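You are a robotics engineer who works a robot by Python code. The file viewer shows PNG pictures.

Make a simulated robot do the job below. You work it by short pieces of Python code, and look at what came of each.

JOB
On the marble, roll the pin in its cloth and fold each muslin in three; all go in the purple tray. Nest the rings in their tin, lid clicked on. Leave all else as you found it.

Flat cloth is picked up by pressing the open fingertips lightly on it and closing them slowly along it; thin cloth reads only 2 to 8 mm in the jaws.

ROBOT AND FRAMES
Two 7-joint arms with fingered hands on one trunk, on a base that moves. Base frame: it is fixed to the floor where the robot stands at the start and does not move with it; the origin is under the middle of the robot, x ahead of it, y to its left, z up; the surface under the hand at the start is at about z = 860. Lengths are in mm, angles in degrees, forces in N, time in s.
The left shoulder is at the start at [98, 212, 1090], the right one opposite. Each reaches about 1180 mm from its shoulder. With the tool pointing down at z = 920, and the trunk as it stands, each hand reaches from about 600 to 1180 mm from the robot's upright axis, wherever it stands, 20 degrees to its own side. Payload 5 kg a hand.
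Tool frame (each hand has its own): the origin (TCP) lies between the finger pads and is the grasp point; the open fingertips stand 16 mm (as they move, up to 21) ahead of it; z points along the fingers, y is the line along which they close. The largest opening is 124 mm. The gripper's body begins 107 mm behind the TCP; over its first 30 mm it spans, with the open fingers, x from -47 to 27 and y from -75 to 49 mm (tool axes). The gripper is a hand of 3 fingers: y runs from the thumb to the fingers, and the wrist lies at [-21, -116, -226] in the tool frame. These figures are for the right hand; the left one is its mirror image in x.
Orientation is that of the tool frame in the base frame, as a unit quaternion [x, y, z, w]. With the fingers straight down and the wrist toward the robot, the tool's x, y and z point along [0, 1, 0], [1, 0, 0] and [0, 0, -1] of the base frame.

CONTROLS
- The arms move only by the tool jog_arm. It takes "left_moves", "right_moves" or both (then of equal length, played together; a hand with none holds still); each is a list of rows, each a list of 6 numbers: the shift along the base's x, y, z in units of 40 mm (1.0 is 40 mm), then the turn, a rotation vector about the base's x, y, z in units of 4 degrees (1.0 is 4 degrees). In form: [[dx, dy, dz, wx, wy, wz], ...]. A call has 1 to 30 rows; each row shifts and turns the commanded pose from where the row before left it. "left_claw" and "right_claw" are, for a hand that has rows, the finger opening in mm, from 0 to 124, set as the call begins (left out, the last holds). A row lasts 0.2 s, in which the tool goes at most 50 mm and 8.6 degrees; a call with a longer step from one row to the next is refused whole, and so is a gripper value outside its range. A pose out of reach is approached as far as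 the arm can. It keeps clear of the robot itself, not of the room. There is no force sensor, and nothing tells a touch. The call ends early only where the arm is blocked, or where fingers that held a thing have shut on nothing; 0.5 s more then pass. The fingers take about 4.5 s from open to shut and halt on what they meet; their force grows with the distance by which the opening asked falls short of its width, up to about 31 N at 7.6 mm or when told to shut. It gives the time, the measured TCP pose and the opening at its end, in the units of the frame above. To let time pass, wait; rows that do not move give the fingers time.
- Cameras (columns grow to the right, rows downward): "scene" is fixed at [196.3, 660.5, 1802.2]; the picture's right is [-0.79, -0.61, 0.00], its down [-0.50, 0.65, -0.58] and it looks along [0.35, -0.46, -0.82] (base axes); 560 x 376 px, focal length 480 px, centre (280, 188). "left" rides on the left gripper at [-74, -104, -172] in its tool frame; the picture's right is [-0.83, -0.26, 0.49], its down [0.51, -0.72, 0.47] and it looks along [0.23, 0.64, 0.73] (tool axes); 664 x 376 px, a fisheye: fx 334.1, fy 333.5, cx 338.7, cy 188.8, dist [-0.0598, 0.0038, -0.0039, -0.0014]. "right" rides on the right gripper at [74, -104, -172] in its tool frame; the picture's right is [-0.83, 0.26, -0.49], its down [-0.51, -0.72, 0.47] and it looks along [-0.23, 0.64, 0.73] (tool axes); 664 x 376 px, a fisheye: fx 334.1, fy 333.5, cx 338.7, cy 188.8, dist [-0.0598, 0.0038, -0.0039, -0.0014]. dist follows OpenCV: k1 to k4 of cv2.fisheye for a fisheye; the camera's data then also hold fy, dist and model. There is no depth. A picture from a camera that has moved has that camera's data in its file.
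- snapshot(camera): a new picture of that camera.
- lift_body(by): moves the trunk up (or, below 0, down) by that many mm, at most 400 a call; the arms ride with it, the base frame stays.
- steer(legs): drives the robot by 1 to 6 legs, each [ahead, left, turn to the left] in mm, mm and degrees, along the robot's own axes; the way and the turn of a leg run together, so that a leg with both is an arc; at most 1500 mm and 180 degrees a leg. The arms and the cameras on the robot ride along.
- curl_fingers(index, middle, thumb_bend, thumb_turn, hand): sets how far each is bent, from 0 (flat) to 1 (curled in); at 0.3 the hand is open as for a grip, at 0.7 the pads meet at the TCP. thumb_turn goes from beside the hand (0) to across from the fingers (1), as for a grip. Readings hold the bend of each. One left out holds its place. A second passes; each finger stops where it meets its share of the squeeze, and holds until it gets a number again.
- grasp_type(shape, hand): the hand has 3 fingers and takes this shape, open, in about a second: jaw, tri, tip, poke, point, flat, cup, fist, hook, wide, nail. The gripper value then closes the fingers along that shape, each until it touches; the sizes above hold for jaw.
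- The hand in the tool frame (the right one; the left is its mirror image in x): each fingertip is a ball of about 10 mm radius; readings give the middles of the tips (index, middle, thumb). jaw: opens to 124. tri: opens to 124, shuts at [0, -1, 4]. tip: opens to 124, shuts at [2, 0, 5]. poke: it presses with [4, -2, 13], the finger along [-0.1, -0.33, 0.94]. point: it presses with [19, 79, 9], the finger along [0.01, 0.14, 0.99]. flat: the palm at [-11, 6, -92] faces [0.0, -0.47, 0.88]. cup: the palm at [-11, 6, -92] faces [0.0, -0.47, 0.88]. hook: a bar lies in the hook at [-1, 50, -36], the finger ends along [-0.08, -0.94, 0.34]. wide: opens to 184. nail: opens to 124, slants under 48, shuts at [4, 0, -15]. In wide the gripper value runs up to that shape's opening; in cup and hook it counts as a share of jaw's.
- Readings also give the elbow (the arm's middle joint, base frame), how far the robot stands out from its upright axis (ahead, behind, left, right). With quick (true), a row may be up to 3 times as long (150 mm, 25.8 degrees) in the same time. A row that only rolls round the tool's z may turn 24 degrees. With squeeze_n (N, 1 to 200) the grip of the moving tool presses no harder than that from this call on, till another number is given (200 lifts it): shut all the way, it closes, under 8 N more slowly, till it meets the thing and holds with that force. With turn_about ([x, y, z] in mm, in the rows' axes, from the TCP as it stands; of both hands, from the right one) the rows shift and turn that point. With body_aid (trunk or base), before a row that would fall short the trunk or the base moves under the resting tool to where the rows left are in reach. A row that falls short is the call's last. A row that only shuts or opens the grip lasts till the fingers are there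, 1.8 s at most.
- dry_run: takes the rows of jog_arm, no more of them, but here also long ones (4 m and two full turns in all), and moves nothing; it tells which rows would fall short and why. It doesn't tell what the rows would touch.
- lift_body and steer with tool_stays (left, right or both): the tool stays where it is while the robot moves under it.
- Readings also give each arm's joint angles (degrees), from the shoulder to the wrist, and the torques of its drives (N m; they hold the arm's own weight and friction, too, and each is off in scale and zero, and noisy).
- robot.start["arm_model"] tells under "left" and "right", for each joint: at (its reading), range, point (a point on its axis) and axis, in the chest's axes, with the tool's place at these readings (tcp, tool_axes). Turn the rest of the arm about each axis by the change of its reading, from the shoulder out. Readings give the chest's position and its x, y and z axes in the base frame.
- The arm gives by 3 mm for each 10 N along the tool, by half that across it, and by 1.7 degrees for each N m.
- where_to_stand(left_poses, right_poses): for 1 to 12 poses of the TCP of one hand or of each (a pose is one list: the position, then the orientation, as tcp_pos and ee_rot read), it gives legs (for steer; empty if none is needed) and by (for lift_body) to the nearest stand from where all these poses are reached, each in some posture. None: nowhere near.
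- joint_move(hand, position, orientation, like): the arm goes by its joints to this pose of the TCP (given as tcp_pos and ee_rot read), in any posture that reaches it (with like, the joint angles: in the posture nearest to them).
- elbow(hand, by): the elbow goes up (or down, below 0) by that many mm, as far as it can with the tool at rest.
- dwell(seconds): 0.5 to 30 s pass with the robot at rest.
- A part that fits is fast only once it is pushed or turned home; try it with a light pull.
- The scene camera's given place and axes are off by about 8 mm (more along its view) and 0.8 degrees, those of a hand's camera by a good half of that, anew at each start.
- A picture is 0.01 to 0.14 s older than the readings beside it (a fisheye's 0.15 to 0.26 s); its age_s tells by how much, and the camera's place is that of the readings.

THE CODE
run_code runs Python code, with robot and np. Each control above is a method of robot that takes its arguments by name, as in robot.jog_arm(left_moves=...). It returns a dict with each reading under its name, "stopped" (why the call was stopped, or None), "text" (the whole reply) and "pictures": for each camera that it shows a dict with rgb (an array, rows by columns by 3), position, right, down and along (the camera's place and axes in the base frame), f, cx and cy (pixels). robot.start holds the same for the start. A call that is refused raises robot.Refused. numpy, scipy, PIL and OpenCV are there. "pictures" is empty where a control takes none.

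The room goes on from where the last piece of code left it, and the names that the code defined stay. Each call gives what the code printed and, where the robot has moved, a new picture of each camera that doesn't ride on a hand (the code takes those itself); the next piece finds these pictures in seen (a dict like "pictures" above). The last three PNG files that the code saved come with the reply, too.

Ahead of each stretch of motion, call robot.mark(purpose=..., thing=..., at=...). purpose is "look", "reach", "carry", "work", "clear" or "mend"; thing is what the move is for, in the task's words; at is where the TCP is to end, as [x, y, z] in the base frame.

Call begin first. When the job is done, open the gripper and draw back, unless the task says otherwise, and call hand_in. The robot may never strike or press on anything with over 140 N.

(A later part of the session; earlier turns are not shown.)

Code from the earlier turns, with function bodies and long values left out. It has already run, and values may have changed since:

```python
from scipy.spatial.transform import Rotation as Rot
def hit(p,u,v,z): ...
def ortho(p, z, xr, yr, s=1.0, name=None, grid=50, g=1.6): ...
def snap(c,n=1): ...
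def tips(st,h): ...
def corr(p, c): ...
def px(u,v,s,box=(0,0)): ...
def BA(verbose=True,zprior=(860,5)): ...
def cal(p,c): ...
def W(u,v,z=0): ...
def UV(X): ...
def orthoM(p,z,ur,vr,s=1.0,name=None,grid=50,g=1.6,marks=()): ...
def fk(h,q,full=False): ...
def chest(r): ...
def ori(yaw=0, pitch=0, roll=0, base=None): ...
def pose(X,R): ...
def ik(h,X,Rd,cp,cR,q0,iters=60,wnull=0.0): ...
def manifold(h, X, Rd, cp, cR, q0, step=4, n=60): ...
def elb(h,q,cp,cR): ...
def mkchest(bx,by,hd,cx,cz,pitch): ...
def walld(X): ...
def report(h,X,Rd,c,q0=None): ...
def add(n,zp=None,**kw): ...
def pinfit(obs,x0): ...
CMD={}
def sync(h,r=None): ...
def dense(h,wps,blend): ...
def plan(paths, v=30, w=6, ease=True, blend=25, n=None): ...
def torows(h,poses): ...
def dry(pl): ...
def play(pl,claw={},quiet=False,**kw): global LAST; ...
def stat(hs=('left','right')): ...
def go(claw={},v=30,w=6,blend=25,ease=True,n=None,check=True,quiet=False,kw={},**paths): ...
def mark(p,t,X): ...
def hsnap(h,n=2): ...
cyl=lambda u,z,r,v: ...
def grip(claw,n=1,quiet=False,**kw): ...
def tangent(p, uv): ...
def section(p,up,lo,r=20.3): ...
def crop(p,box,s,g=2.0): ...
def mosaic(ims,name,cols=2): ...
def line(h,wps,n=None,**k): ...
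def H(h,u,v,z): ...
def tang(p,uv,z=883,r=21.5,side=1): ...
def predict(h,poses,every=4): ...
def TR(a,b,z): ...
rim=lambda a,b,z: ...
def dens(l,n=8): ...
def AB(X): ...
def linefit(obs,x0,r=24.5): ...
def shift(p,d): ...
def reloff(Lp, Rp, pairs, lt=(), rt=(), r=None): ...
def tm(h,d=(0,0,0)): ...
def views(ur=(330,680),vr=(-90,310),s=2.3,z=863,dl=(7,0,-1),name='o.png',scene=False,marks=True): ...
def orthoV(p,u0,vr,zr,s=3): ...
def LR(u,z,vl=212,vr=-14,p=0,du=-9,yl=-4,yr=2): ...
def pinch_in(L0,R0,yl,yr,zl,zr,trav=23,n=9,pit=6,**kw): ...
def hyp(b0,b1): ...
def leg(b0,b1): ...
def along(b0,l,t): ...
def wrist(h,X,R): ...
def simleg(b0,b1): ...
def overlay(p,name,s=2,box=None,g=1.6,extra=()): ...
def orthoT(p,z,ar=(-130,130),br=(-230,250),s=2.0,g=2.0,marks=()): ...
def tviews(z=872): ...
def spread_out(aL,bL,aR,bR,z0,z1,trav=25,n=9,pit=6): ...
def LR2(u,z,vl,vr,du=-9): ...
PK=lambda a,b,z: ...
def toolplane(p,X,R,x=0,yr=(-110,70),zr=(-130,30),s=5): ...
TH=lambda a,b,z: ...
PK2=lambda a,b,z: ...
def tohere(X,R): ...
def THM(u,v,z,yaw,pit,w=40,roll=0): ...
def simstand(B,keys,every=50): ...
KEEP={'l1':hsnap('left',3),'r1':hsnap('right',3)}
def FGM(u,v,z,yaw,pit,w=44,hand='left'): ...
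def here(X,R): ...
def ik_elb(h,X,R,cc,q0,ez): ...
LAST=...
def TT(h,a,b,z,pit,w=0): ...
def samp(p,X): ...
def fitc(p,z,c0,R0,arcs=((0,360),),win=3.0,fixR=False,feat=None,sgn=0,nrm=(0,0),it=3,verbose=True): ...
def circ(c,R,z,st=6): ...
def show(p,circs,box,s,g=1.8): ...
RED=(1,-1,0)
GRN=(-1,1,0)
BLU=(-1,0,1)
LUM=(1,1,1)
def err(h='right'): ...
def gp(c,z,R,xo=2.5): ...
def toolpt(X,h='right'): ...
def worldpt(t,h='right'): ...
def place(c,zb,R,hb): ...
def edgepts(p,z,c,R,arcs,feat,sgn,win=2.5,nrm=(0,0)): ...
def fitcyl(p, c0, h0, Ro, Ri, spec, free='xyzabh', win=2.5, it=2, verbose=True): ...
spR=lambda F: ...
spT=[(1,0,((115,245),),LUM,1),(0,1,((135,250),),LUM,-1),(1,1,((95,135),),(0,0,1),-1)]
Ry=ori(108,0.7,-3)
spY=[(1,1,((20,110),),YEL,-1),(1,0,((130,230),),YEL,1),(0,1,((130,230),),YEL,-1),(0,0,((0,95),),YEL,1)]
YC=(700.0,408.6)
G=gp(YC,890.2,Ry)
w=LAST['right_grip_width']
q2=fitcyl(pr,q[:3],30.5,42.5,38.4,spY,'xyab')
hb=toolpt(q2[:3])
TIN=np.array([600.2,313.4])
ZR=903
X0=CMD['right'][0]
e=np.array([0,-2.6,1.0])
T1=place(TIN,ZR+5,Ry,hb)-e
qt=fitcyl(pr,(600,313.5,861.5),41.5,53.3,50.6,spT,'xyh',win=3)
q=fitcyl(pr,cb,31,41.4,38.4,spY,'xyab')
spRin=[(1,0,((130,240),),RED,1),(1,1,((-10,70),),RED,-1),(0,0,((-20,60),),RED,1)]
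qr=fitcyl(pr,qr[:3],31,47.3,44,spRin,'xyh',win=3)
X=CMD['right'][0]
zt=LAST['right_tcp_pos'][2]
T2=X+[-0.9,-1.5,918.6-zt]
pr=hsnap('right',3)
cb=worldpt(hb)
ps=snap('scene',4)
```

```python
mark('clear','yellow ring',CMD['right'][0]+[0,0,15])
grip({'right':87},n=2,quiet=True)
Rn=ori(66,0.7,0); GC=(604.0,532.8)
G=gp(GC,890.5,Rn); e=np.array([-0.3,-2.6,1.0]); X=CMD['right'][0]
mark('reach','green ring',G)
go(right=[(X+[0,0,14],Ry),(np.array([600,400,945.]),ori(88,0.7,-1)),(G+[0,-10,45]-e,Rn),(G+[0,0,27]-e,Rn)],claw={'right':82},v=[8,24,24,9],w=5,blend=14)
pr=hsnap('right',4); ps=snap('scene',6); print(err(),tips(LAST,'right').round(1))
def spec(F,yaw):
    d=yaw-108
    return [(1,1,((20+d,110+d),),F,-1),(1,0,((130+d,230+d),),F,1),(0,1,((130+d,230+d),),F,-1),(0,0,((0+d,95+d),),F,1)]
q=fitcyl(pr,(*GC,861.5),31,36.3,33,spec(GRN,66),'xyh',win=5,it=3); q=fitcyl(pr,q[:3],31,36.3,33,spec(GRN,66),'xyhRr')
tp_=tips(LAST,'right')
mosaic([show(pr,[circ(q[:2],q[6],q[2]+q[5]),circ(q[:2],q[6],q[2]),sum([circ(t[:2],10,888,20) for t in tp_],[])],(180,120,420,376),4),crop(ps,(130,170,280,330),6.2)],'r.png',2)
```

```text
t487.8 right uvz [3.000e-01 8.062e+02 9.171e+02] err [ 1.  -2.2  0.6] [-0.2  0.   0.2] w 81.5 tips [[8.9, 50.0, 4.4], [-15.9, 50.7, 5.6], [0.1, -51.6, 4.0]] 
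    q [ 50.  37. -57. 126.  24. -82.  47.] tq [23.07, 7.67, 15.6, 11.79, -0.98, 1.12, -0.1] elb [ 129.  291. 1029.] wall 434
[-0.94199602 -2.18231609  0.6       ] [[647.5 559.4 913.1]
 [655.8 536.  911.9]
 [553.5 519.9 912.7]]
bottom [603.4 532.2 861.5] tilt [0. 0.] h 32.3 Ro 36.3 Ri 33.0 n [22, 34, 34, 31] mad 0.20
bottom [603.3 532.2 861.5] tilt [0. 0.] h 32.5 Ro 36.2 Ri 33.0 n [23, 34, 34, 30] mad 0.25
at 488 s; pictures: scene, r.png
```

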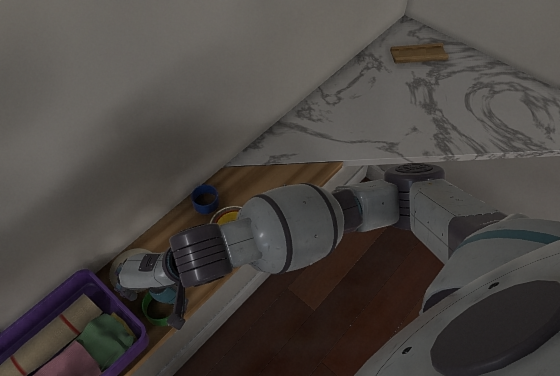

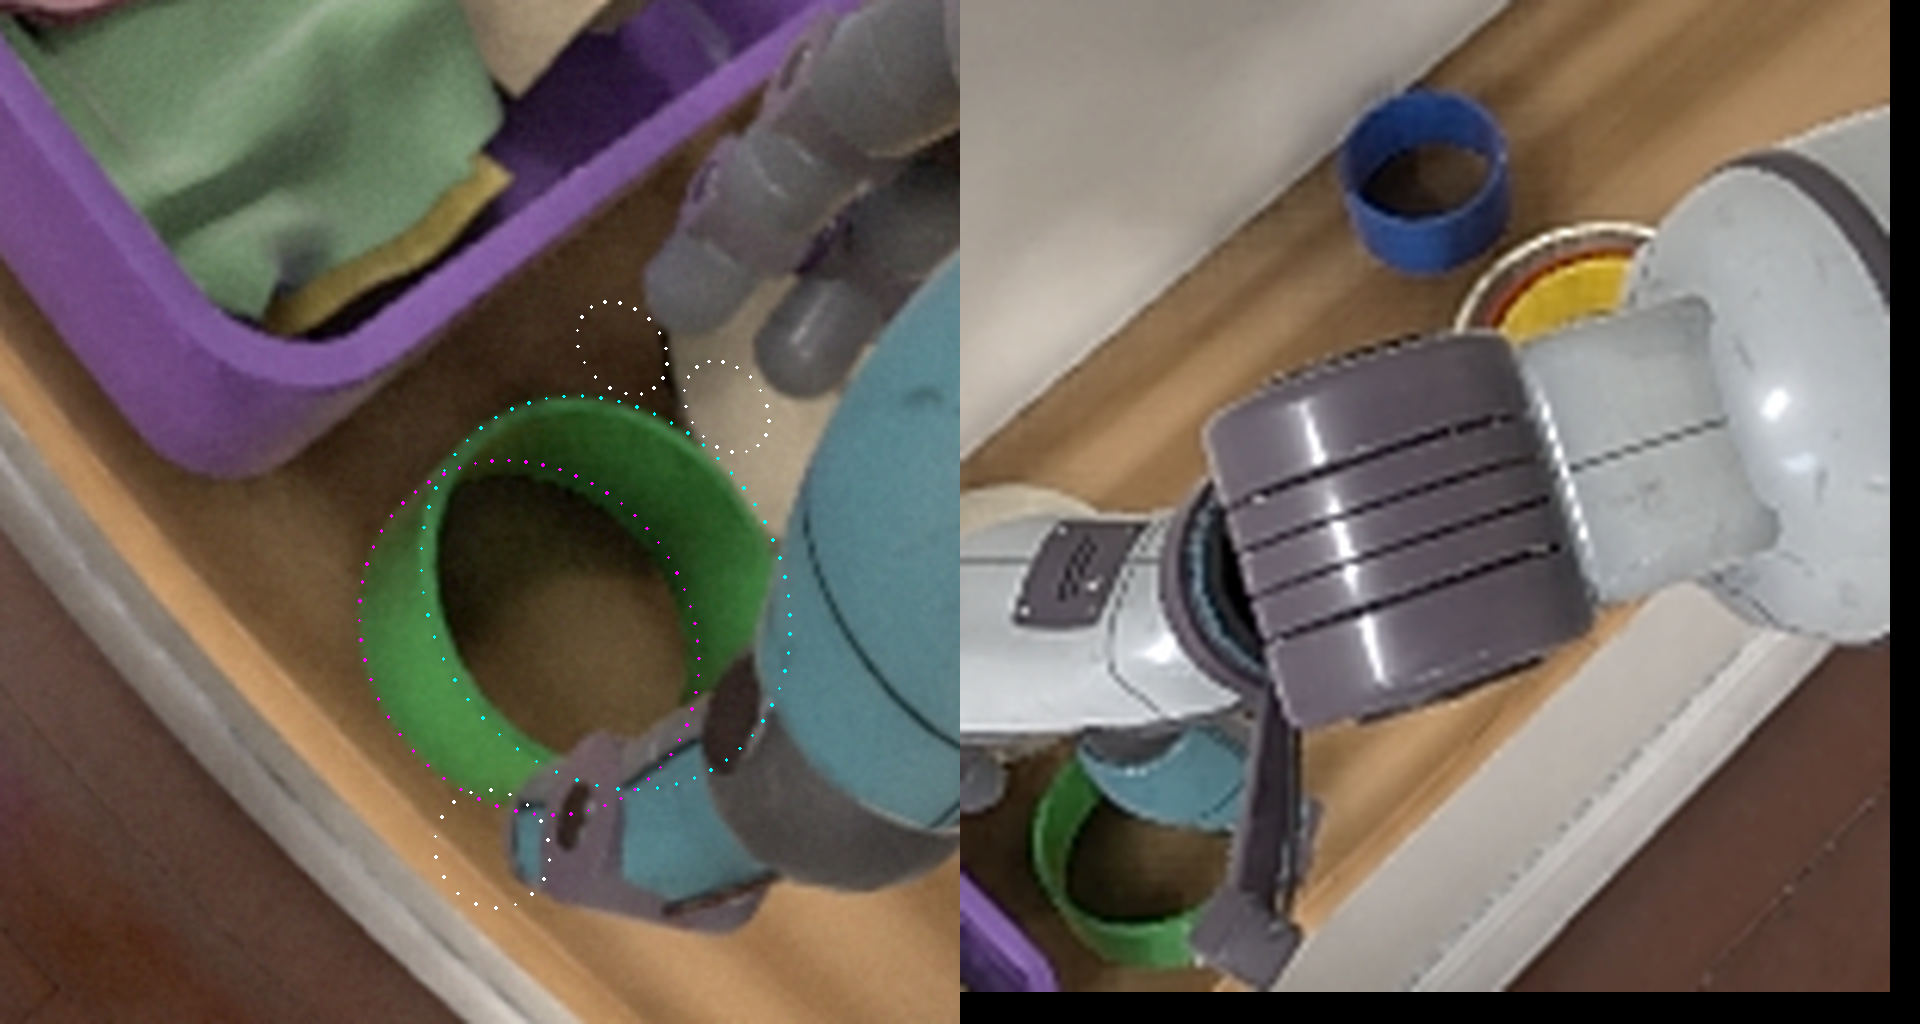

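```python
GC=(603.4,532.3); G=gp(GC,891.3,Rn)+0.8*Rn[:,1]*[1,1,0]*0; e=err()
go(right=[(G+[0,0,14]-e,Rn),(G-e,Rn)],v=[9,8],w=3,blend=3)
grip({'right':58},n=4,squeeze_n=10)
w=LAST['right_grip_width']; print(tips(LAST,'right').round(1),w)
pr=hsnap('right',3)
q=fitcyl(pr,(*GC,861.5),32,36.3,33,spec(GRN,66),'xyhRr',win=3); q2=fitcyl(pr,q[:3],32,36.3,33,spec(GRN,66),'xyab')
assert 60<w<75
hb=toolpt(q2[:3]); print(hb)
Rn2=ori(100,0.7,0); TIN=np.array([599.0,312.0])
X0=CMD['right'][0]; e=np.array([-0.3,-2.6,1.3])
T1=place(TIN,ZR+5,Rn2,hb)-e
mark('carry','green ring',T1-[0,0,21])
go(right=[(X0+[0,-2,25],Rn),(X0+[0,-45,54],ori(72,0.7)),(T1+[0,14,9],ori(99,0.7)),(T1,Rn2)],v=[10,20,24,8],blend=15)
pr=hsnap('right',4); ps=snap('scene',4)
cb=worldpt(hb); print(cb)
q=fitcyl(pr,cb,32,36.3,33,spec(GRN,100),'xyab'); q=fitcyl(pr,cb,32,36.3,33,spec(GRN,100),'xyhRr')
qt=fitcyl(pr,(599.5,312,861.5),41.5,53.3,50.6,[(1,0,((105,235),),LUM,1),(0,1,((125,240),),LUM,-1)],'xyh',win=3)
Y2=(0,1,-1)
spYin=[(1,0,((120,230),),Y2,1),(0,0,((-20,60),),Y2,1),(1,1,((-20,60),),Y2,-1)]
qy=fitcyl(pr,(599,312,863.5),31,41.8,38.4,spYin,'xy',win=4); qy=fitcyl(pr,qy[:3],31,41.8,38.4,spYin,'xyhRr',win=2)
mosaic([show(pr,[circ(q[:2],36.3,q[2]),circ(qy[:2],38.4,894.5),circ(qt[:2],53.3,903)],(210,170,400,370),5,2.2),crop(ps,(195,185,275,265),11)],'r.png',2)
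```

```text
t489.2 right uvz [  1.8 805.4 892. ] err [ 1.8 -2.4  1.3] [-0.2  0.   0.2] w 81.5 tips [[8.9, 50.0, 4.4], [-15.9, 50.7, 5.6], [0.1, -51.6, 4.0]] 
    q [ 48.  37. -58. 124.  22. -79.  46.] tq [22.24, 7.99, 14.23, 11.36, -1.04, 1.09, -0.12] elb [ 122.  282. 1022.] wall 445
t490.8 right uvz [  1.8 805.4 891.7] err [ 1.8 -2.4  1. ] [-0.2  0.   0.2] w 65.0 tips [[8.4, 43.1, 4.6], [-16.4, 42.0, 4.8], [0.1, -42.8, 3.7]] 
    q [ 48.  37. -58. 124.  22. -79.  46.] tq [22.92, 6.81, 14.69, 11.86, -0.95, 1.09, -0.03] elb [ 122.  282. 1022.] wall 445
[[641.5 555.1 887.5]
 [648.  531.1 887.3]
 [562.3 520.9 887.6]] 65.0
bottom [606.4 532.  861.5] tilt [0. 0.] h 31.8 Ro 36.2 Ri 32.8 n [26, 34, 34, 21] mad 0.24
bottom [606.4 531.7 861.5] tilt [0.3 0.6] h 32.0 Ro 36.3 Ri 33.0 n [27, 34, 34, 29] mad 0.30
[-3.06872619  2.31647461 30.22454191]
t494.5 right uvz [162.  651.5 938.2] err [ 1.4 -2.2  1.3] [ 0.1  0.1 -0.1] w 65.0 tips [[8.8, 42.6, 4.5], [-16.4, 42.0, 4.8], [0.1, -42.8, 3.7]] 
    q [ 51.  68. -52. 119.  76. -51. -12.] tq [19.51, 20.36, 18.5, 7.71, 0.21, 1.41, -0.01] elb [ 174.   97. 1191.] wall 537
[598.59712393 312.16704507 908.00979743]
bottom [598.4 312.5 908. ] tilt [-0.8 -0.4] h 32.0 Ro 36.3 Ri 33.0 n [27, 34, 34, 32] mad 0.28
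bottom [598.3 312.3 908. ] tilt [0. 0.] h 31.9 Ro 36.2 Ri 33.6 n [28, 34, 34, 32] mad 0.21
bottom [599.9 312.7 861.5] tilt [0. 0.] h 41.3 Ro 53.3 Ri 50.6 n [44, 39] mad 0.17
bottom [599.1 312.1 863.5] tilt [0. 0.] h 31.0 Ro 41.8 Ri 38.4 n [37, 21, 6] mad 0.50
bottom [598.7 311.6 863.5] tilt [0. 0.] h 34.3 Ro 41.8 Ri 39.3 n [37, 22, 26] mad 0.27
at 494 s; pictures: scene, r.png
```

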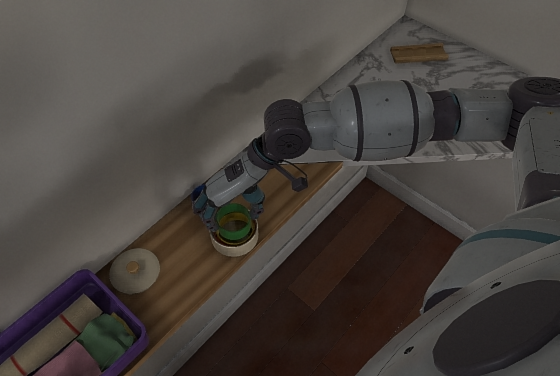

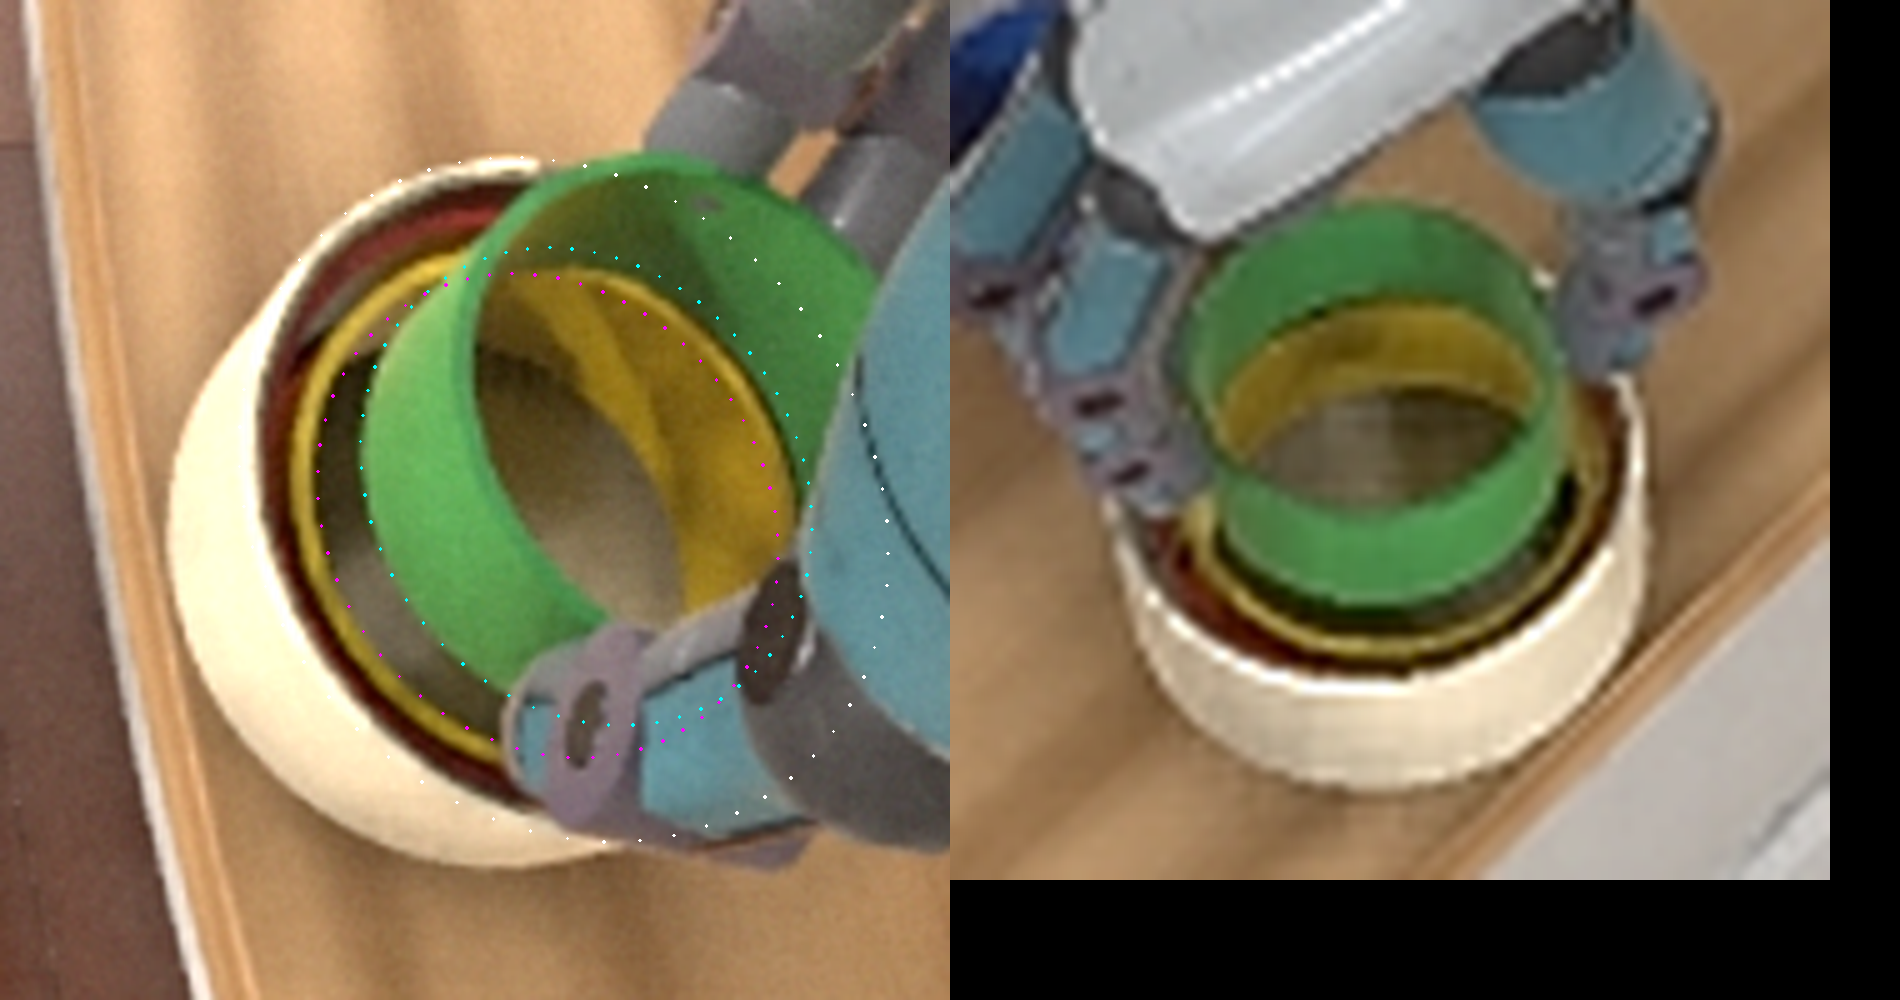

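```python
X=CMD['right'][0]; zt=LAST['right_tcp_pos'][2]
T2=X+[0.5,-0.5,917.8-zt]
go(right=[(X+[0.5,-0.5,-6],Rn2),(T2,Rn2)],v=[5,5],blend=2)
print(tips(LAST,'right').round(1),err())
pr=hsnap('right',3); cb=worldpt(hb); print(cb); ps=snap('scene',4)
mosaic([show(pr,[circ(cb[:2],36.3,cb[2]+32)],(220,180,400,360),5,2.2),crop(ps,(195,185,275,265),11)],'r.png',2)
```

```text
t496.0 right uvz [162.9 651.3 918.3] err [ 1.5 -2.5  1.8] [ 0.   0.  -0.1] w 65.0 tips [[8.8, 42.6, 4.5], [-16.4, 42.0, 4.8], [-1.1, -43.4, 4.3]] 
    q [ 50.  67. -52. 118.  74. -50. -13.] tq [18.78, 19.77, 17.17, 7.2, 0.05, 1.09, -0.03] elb [ 172.   99. 1184.] wall 539
[[614.5 350.  914.3]
 [633.9 333.9 914. ]
 [568.8 276.5 913.5]] [-0.82710764 -2.79792625  1.80601413]
[598.97724722 311.30999374 888.10665592]
at 496 s; pictures: scene, r.png
```

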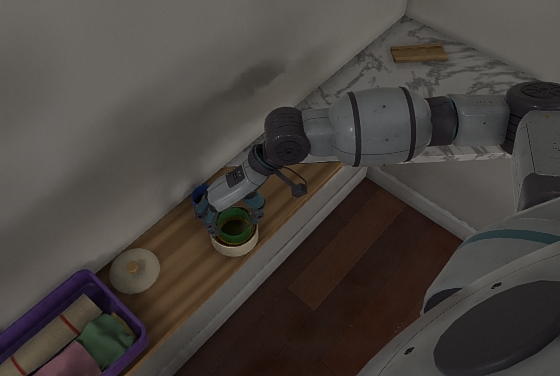

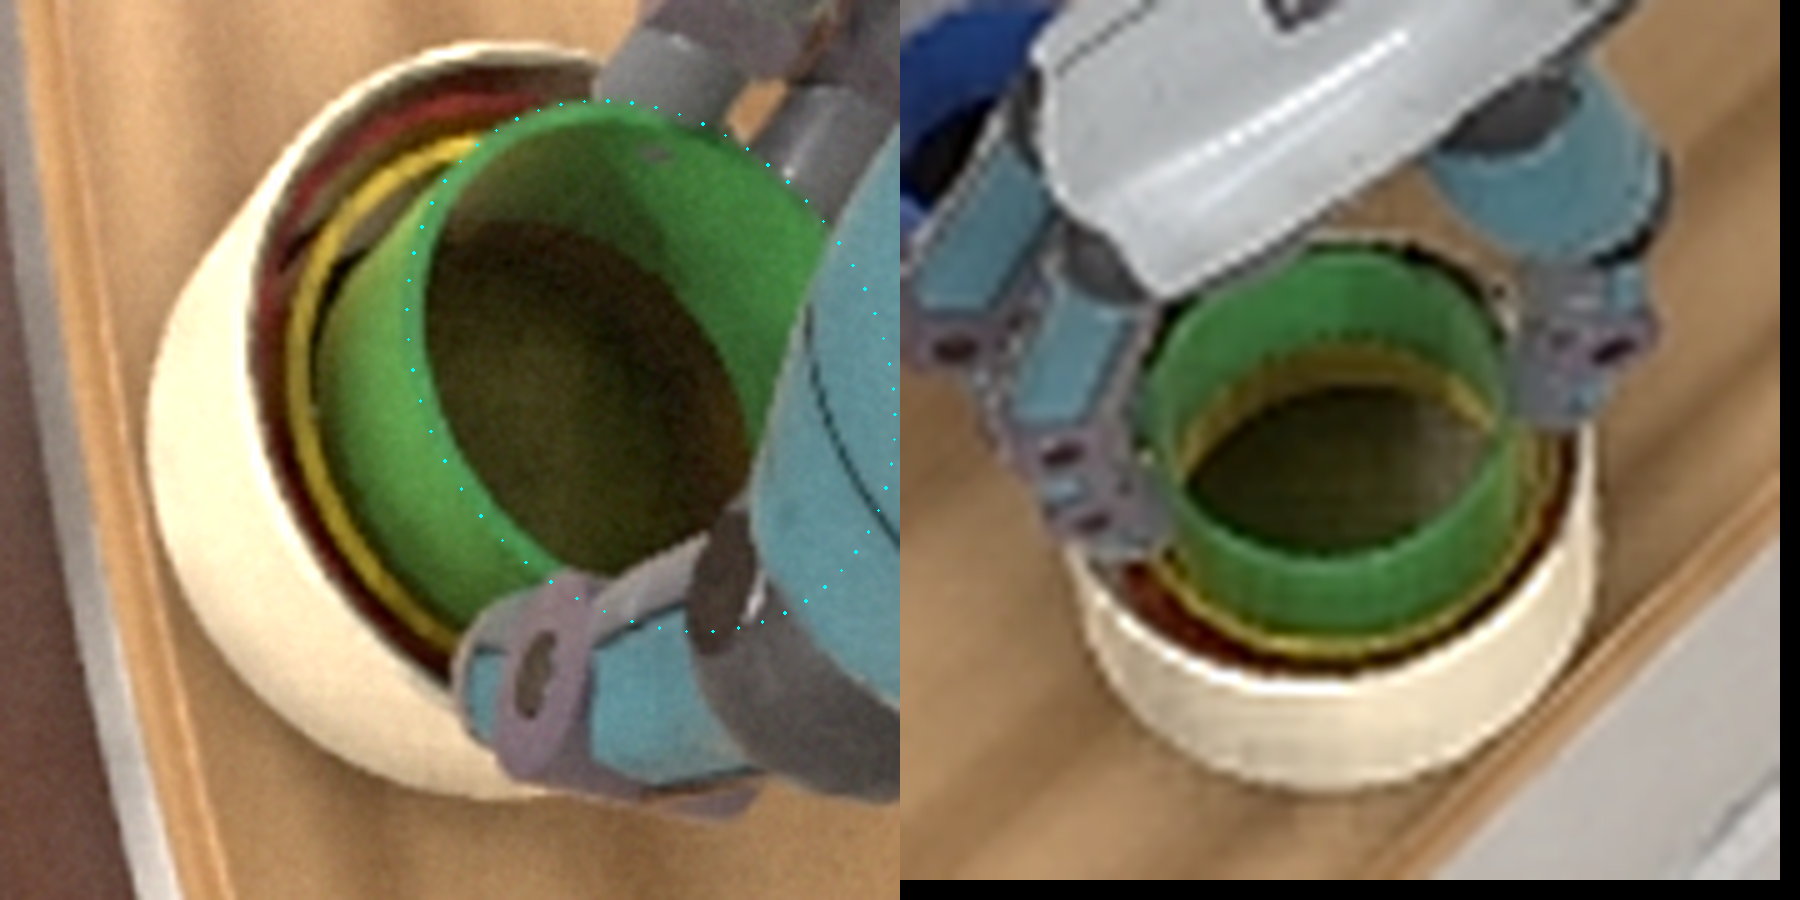

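```python
mark('clear','green ring',CMD['right'][0]+[0,0,15])
grip({'right':75},n=2,quiet=True)
Rb=ori(119,0.7,-9); BC=(710.5,288.3)
G=gp(BC,890.5,Rb); e=np.array([-0.6,-2.6,1.0]); X=CMD['right'][0]
print(walld(wrist('right',G,Rb)))
mark('reach','blue ring',G)
go(right=[(X+[3,0,14],Rn2),(np.array([655,300,938.]),ori(112,0.7,-6)),(G+[-8,2,38]-e,Rb),(G+[0,0,27]-e,Rb)],claw={'right':71},v=[8,20,20,9],w=5,blend=12)
pr=hsnap('right',4); ps=snap('scene',6); print(err(),tips(LAST,'right').round(1))
q=fitcyl(pr,(*BC,861.5),31,31,28,spec(BLU,112),'xyh',win=5,it=3); q=fitcyl(pr,q[:3],31,31,28,spec(BLU,112),'xyhRr')
tp_=tips(LAST,'right')
mosaic([show(pr,[circ(q[:2],q[6],q[2]+q[5]),circ(q[:2],q[6],q[2]),sum([circ(t[:2],10,888,20) for t in tp_],[])],(120,120,420,376),3.4),crop(ps,(160,140,280,270),7)],'r.png',2)
ortho(pr,861.5,(640,790),(230,400),5,'o.png',g=2)
```

```text
86.987270155587
t499.9 right uvz [254.8 721.5 917.9] err [ 1.7 -2.   1.4] [0.1 0.  0.1] w 71.3 tips [[8.5, 45.4, 5.4], [-14.5, 44.4, 4.2], [-0.2, -46.0, 4.3]] 
    q [ 58.  57. -53. 100.  87. -57. -48.] tq [26.95, 16.82, 19.19, 7.37, 0.55, 0.95, -0.1] elb [ 192.  181. 1154.] wall 467
[-0.34121959 -2.62834472  1.4       ] [[716.2 334.6 911.9]
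 [737.1 326.2 916.7]
 [694.2 245.4 913. ]]
bottom [712.4 288.6 861.5] tilt [0. 0.] h 32.8 Ro 31.0 Ri 28.0 n [21, 33, 34, 23] mad 0.30
bottom [712.9 289.1 861.5] tilt [0. 0.] h 30.2 Ro 31.5 Ri 27.0 n [30, 34, 34, 26] mad 0.26
at 500 s; pictures: scene, o.png
```

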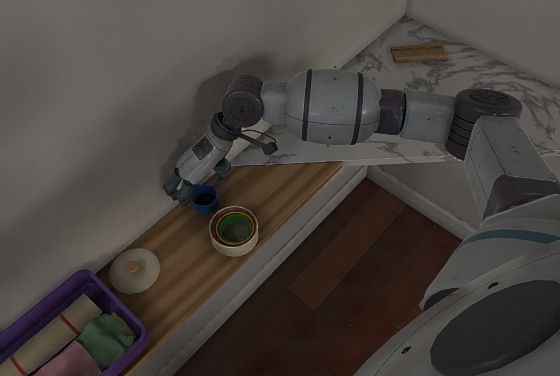

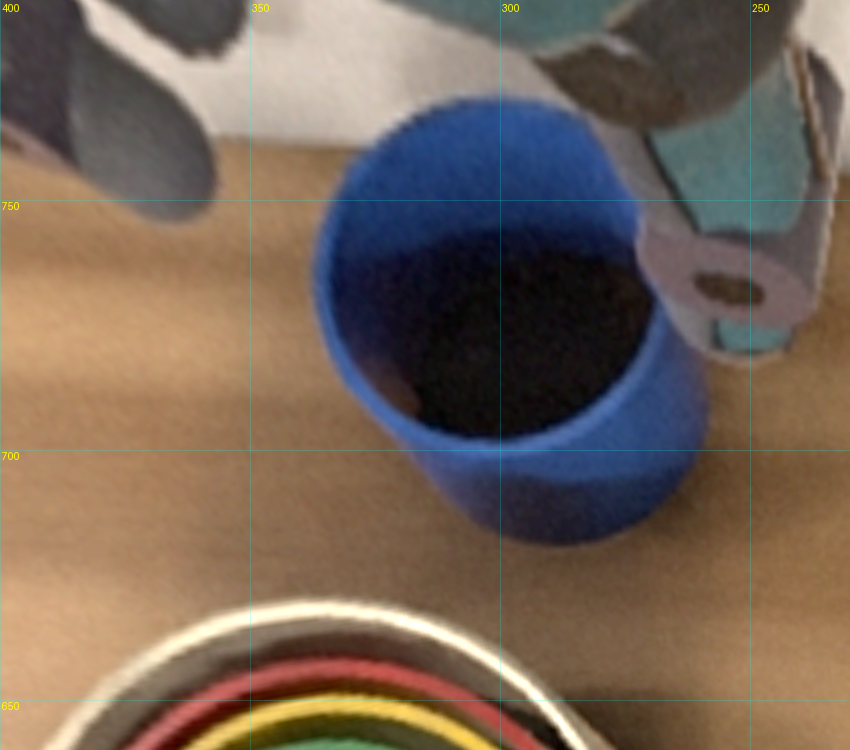

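```python
BC=(712.3,288.7); G=gp(BC,889.8,Rb); e=err()
go(right=[(G+[0,0,14]-e,Rb),(G-e,Rb)],v=[9,8],w=3,blend=3)
grip({'right':48},n=4,squeeze_n=10)
w=LAST['right_grip_width']; print(tips(LAST,'right').round(1),w)
pr=hsnap('right',3)
q=fitcyl(pr,(*BC,861.5),31.5,31,28,spec(BLU,112),'xyhRr',win=3); q2=fitcyl(pr,q[:3],31.5,31.2,27.6,spec(BLU,112),'xyab')
assert 50<w<65
hb=toolpt(q2[:3]); print(hb)
TIN=np.array([599.0,312.0])
X0=CMD['right'][0]; e=np.array([-0.3,-2.6,1.3])
T1=place(TIN,ZR+5,Rb,hb)-e
mark('carry','blue ring',T1-[0,0,24])
go(right=[(X0+[-3,0,25],Rb),(X0+[-28,5,54],Rb),(T1+[12,-2,8],Rb),(T1,Rb)],v=[10,18,22,8],blend=15)
pr=hsnap('right',4); ps=snap('scene',4)
cb=worldpt(hb); print(cb)
q=fitcyl(pr,cb,31.5,31.2,27.6,spec(BLU,112),'xyab'); q=fitcyl(pr,cb,31.5,31,28,spec(BLU,112),'xyhRr')
qt=fitcyl(pr,(599.5,312,861.5),41.5,53.3,50.6,[(1,0,((115,245),),LUM,1),(0,1,((135,250),),LUM,-1)],'xyh',win=3)
G2=(-0.5,1,-0.5)
spGin=[(1,0,((130,240),),G2,1),(0,0,((-10,70),),G2,1),(1,1,((120,250),),GRN,-1)]
qg=fitcyl(pr,(599,312,863.5),32,36.3,33.2,spGin,'xy',win=3); qg=fitcyl(pr,qg[:3],32,36.3,33.2,spGin,'xyh',win=2)
mosaic([show(pr,[circ(q[:2],31,q[2]),circ(qg[:2],33.2,qg[2]+qg[5]),circ(qt[:2],53.3,903)],(210,170,400,370),5,2.2),crop(ps,(195,185,275,265),11)],'r.png',2)
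```

```text
t501.3 right uvz [255.4 722.8 890. ] err [ 1.7 -2.1  1.6] [0.1 0.  0.1] w 71.3 tips [[8.5, 45.4, 5.4], [-14.5, 44.4, 4.2], [-0.2, -46.0, 4.3]] 
    q [ 57.  56. -53.  98.  86. -55. -50.] tq [26.26, 16.75, 18.83, 7.24, 0.41, 1.09, -0.03] elb [ 187.  185. 1142.] wall 468
t502.9 right uvz [255.5 722.6 889.8] err [ 1.7 -2.3  1.4] [0.1 0.  0.1] w 53.6 tips [[9.7, 38.5, 4.7], [-15.0, 34.9, 3.9], [0.2, -37.2, 3.8]] 
    q [ 57.  56. -53.  98.  86. -55. -50.] tq [27.11, 17.46, 18.73, 7.7, 0.48, 0.97, -0.07] elb [ 188.  184. 1142.] wall 468
[[714.  328.7 884.2]
 [735.7 317.2 888.8]
 [697.9 254.1 885.5]] 53.6
bottom [712.7 293.6 861.5] tilt [0. 0.] h 31.4 Ro 30.7 Ri 26.0 n [25, 30, 34, 19] mad 0.29
bottom [712.8 292.9 861.5] tilt [1.5 1.1] h 31.5 Ro 31.2 Ri 27.6 n [27, 34, 34, 27] mad 0.31
[ 2.70043717  4.06666967 28.28903712]
t505.6 right uvz [165.7 650.  936.7] err [ 1.8 -2.2  1.7] [ 0.2 -0.1  0.1] w 53.9 tips [[8.3, 38.2, 5.4], [-15.0, 34.9, 3.9], [-1.2, -37.3, 2.8]] 
    q [ 52.  68. -52. 118.  83. -51. -38.] tq [19.73, 19.01, 17.99, 6.82, 0.37, 1.16, -0.09] elb [ 176.   98. 1193.] wall 537
[599.00532945 311.83603272 908.40503732]
bottom [598.5 312.2 908.4] tilt [2.  0.2] h 31.5 Ro 31.2 Ri 27.6 n [28, 34, 34, 31] mad 0.29
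bottom [599.4 312.6 908.4] tilt [0. 0.] h 30.2 Ro 31.8 Ri 26.1 n [28, 33, 34, 32] mad 0.33
bottom [600.5 313.8 861.5] tilt [0. 0.] h 41.6 Ro 53.3 Ri 50.6 n [44, 39] mad 0.19
bottom [596.6 314.1 863.5] tilt [0. 0.] h 32.0 Ro 36.3 Ri 33.2 n [31, 9, 38] mad 0.28
bottom [594.8 313.  863.5] tilt [0. 0.] h 35.9 Ro 36.3 Ri 33.2 n [37, 16, 44] mad 0.24
at 506 s; pictures: scene, r.png
```

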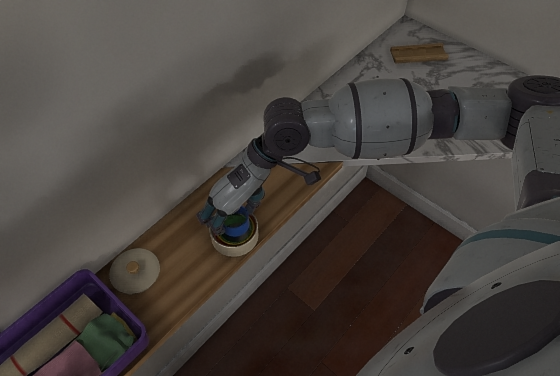

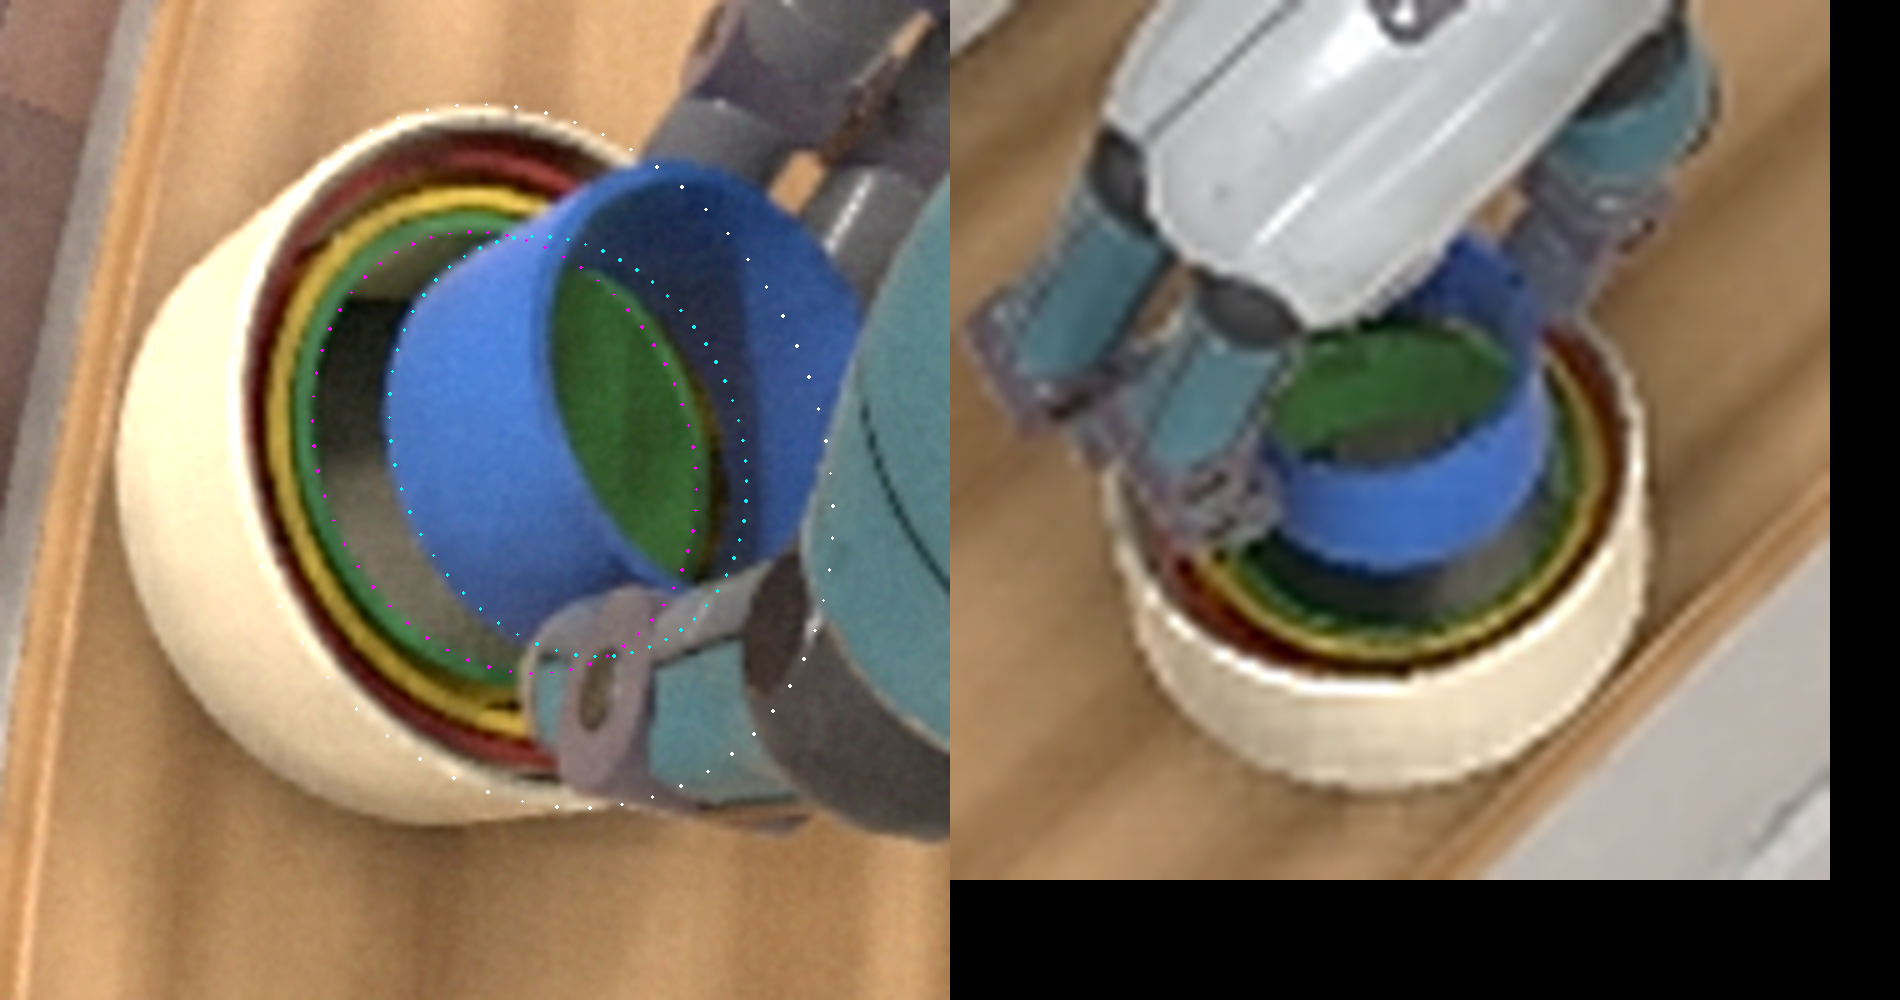

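```python
Sp=cal(dict(seen['scene']),'scene') if False else None
S=cal(snap('scene',10),'scene')
print('right cam')
for z in (894,896,898,900):
    c,R=fitc(pr,z,(596.6-(z-895.5)*0.46,314.1-(z-895.5)*0.28),33.2,((75,250),),feat=G2,sgn=1,win=1.5)
    c,R=fitc(pr,z,(598.5-(z-895.5)*0.46,313-(z-895.5)*0.28),41.8,((75,250),),feat=Y2,sgn=-1,win=2)
for z in (901,903,905): fitc(pr,z,(600.5-(z-903)*0.5,313.8-(z-903)*0.3),50.6,((70,250),),feat=LUM,sgn=1,win=2)
mosaic([ortho(pr,897,(540,660),(255,375),7.5,g=2,grid=10),ortho(S,897,(535,655),(255,375),7.5,g=2,grid=10)],'o.png',2)
```

```text
right cam
z 894.0 c [600.43 315.26] R 35.47 n 51 mad 0.32
z 894.0 c [599.85 314.65] R 43.62 n 56 mad 0.25
z 896.0 c [598.98 314.48] R 34.97 n 52 mad 0.35
z 896.0 c [598.44 313.88] R 43.11 n 56 mad 0.23
z 898.0 c [597.61 313.75] R 34.62 n 52 mad 0.34
z 898.0 c [597.21 313.12] R 42.74 n 56 mad 0.22
z 900.0 c [595.9  312.89] R 33.93 n 48 mad 0.32
z 900.0 c [595.83 312.43] R 42.22 n 56 mad 0.25
z 901.0 c [600.61 314.7 ] R 50.39 n 58 mad 0.30
z 903.0 c [599.45 313.96] R 50.02 n 57 mad 0.27
z 905.0 c [598.03 313.18] R 49.47 n 56 mad 0.24
at 506 s; pictures: o.png
```

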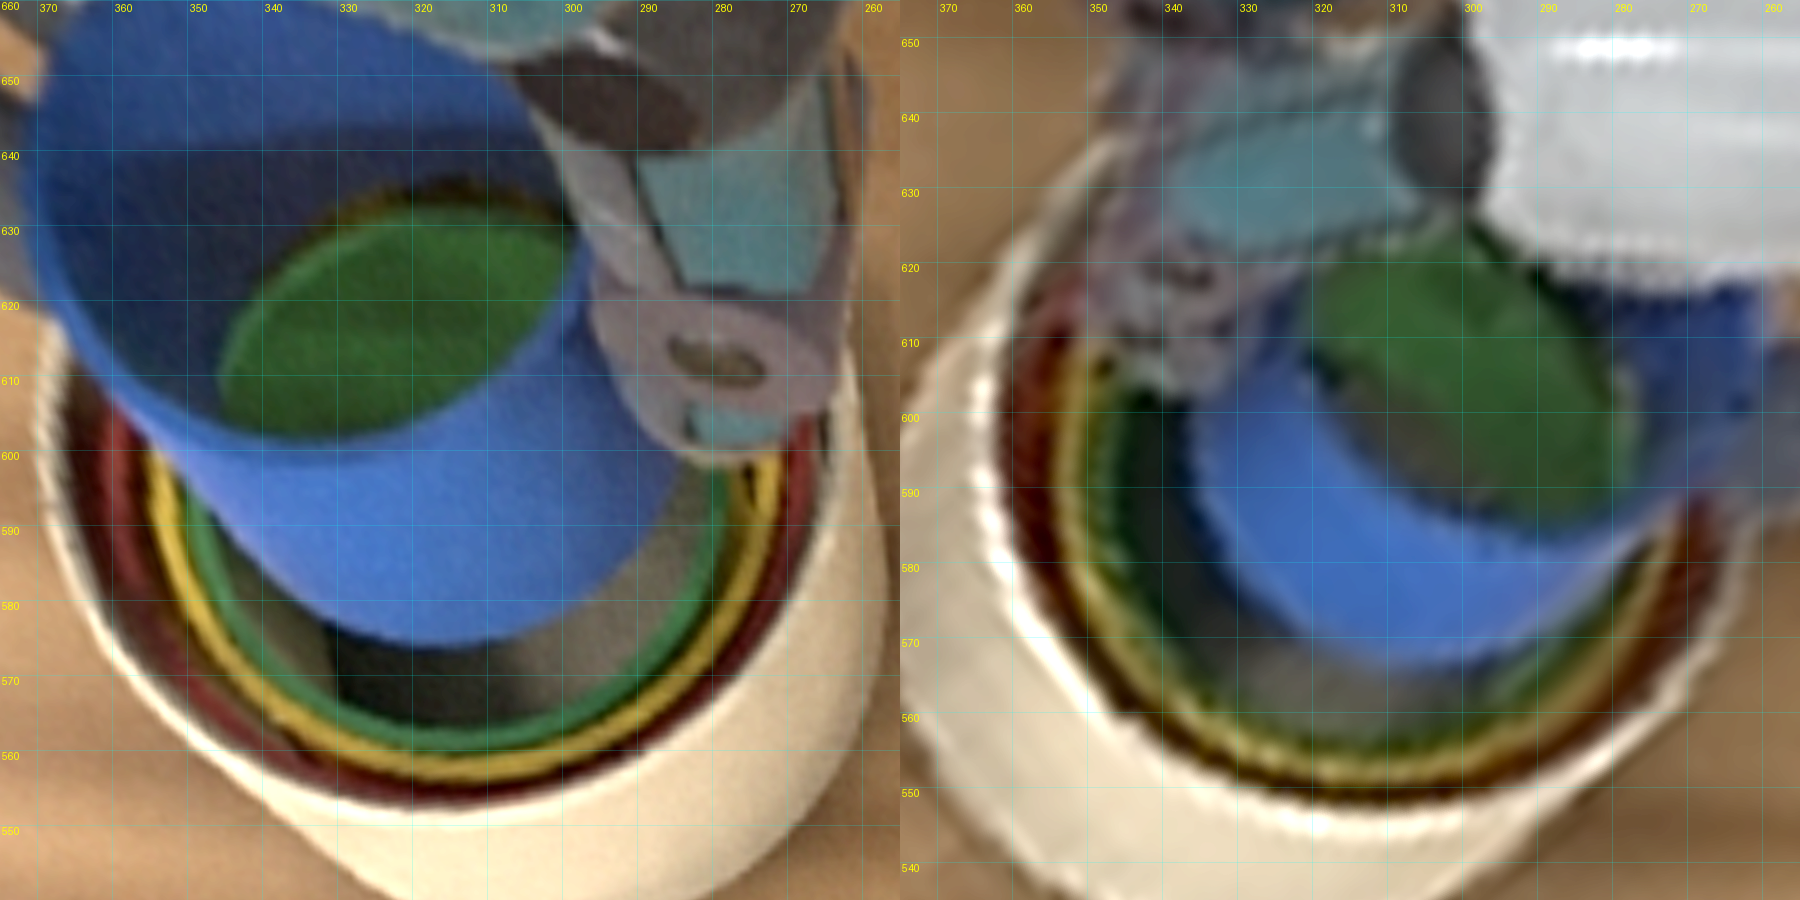

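```python
X=CMD['right'][0]; zt=LAST['right_tcp_pos'][2]
T2=X+[-2.3,1.5,916.6-zt]
go(right=[(X+[-2.3,1.5,-5],Rb),(T2,Rb)],v=[4,5],blend=2)
print(tips(LAST,'right').round(1),err())
pr=hsnap('right',3); cb=worldpt(hb); print(cb); ps=snap('scene',4)
mosaic([show(pr,[circ(cb[:2],31,cb[2]+31.5)],(220,170,400,350),5,2.2),crop(ps,(195,185,275,265),11)],'r.png',2)
```

```text
t507.1 right uvz [163.4 649.5 916.2] err [ 2.2 -1.9  1.3] [0.1 0.  0.1] w 53.9 tips [[8.3, 38.2, 5.4], [-15.0, 34.9, 3.9], [-1.2, -37.3, 2.8]] 
    q [ 50.  67. -53. 117.  81. -50. -38.] tq [19.33, 20.0, 18.42, 7.72, 0.3, 1.23, -0.04] elb [ 173.   99. 1185.] wall 538
[[599.5 348.2 910.1]
 [619.9 337.5 915.2]
 [583.2 273.9 913.1]] [ 0.01308303 -2.91711985  1.28796249]
[597.04975146 313.24538748 887.9       ]
at 507 s; pictures: scene, r.png
```

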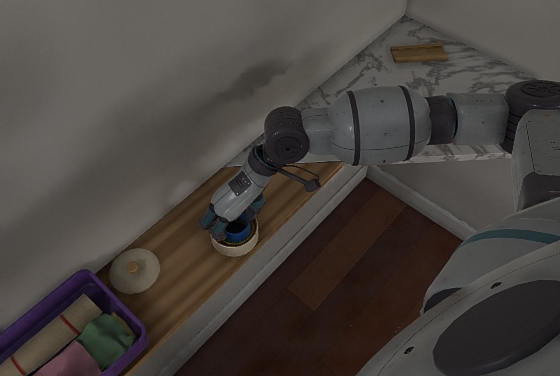

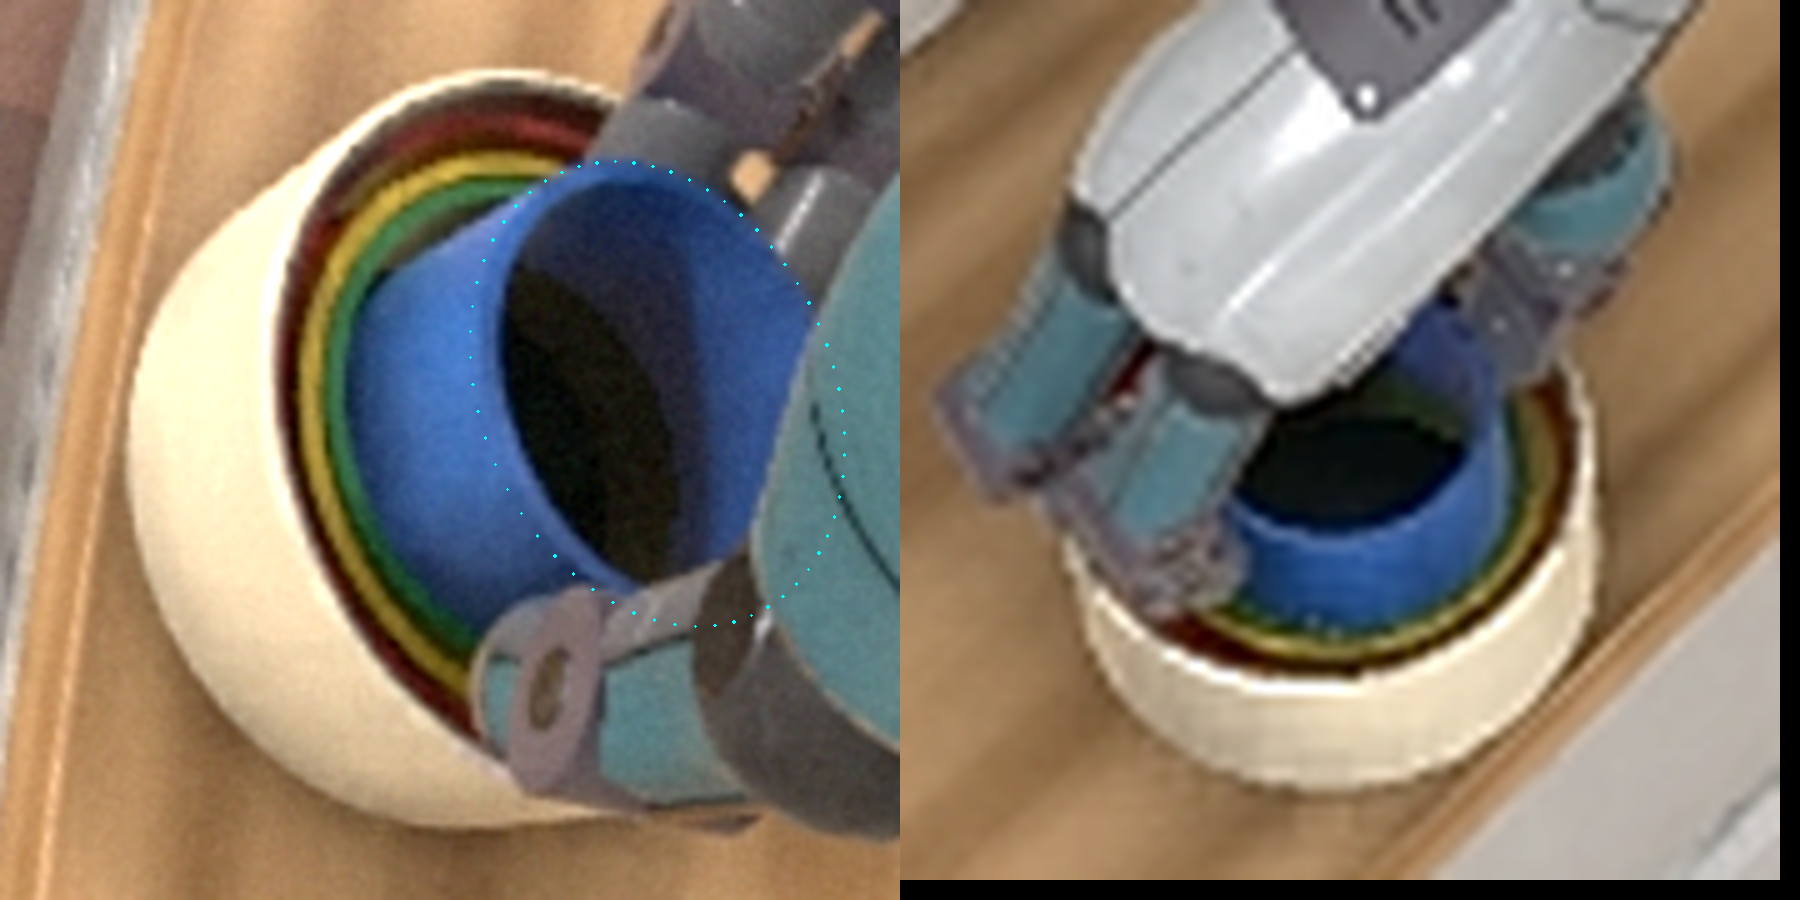

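```python
Xr=np.array(LAST['right_tcp_pos']); Rr=Rot.from_quat(LAST['right_ee_rot']).as_matrix()
pp=dict(pr); pp['rgb']=KEEP['r1']['rgb']
mosaic([toolplane(pp,Xr,Rr,19,yr=(-60,110),zr=(-120,30),s=5),ortho(KEEP['r2'],914,(620,790),(470,640),5,g=2,grid=20)],'o.png',2)
k=KEEP['r2']
for z in (882,886,890): fitc(k,z,tuple(hit(k,302,158,z)[:2]),11,((-40,150),),feat=(1,0,-1),sgn=-1,win=3)
for z in (863,865,867,869): fitc(k,z,(714-(z-863)*0.6,511.2-(z-863)*0.68),53.2-(z-863)*0.2,((0,360),),win=2,feat=(0,1,1),sgn=-1)
```

```text
z 882.0 c [713.35 511.19] R 12.99 n 62 mad 0.33
z 886.0 c [710.79 508.34] R 12.76 n 64 mad 0.36
z 890.0 c [708.21 505.46] R 12.51 n 64 mad 0.33
z 863.0 c [714.08 511.23] R 53.30 n 120 mad 0.27
z 865.0 c [712.87 509.87] R 52.89 n 120 mad 0.28
z 867.0 c [711.66 508.53] R 52.48 n 120 mad 0.29
z 869.0 c [710.44 507.17] R 52.05 n 120 mad 0.27
at 507 s; pictures: o.png
```

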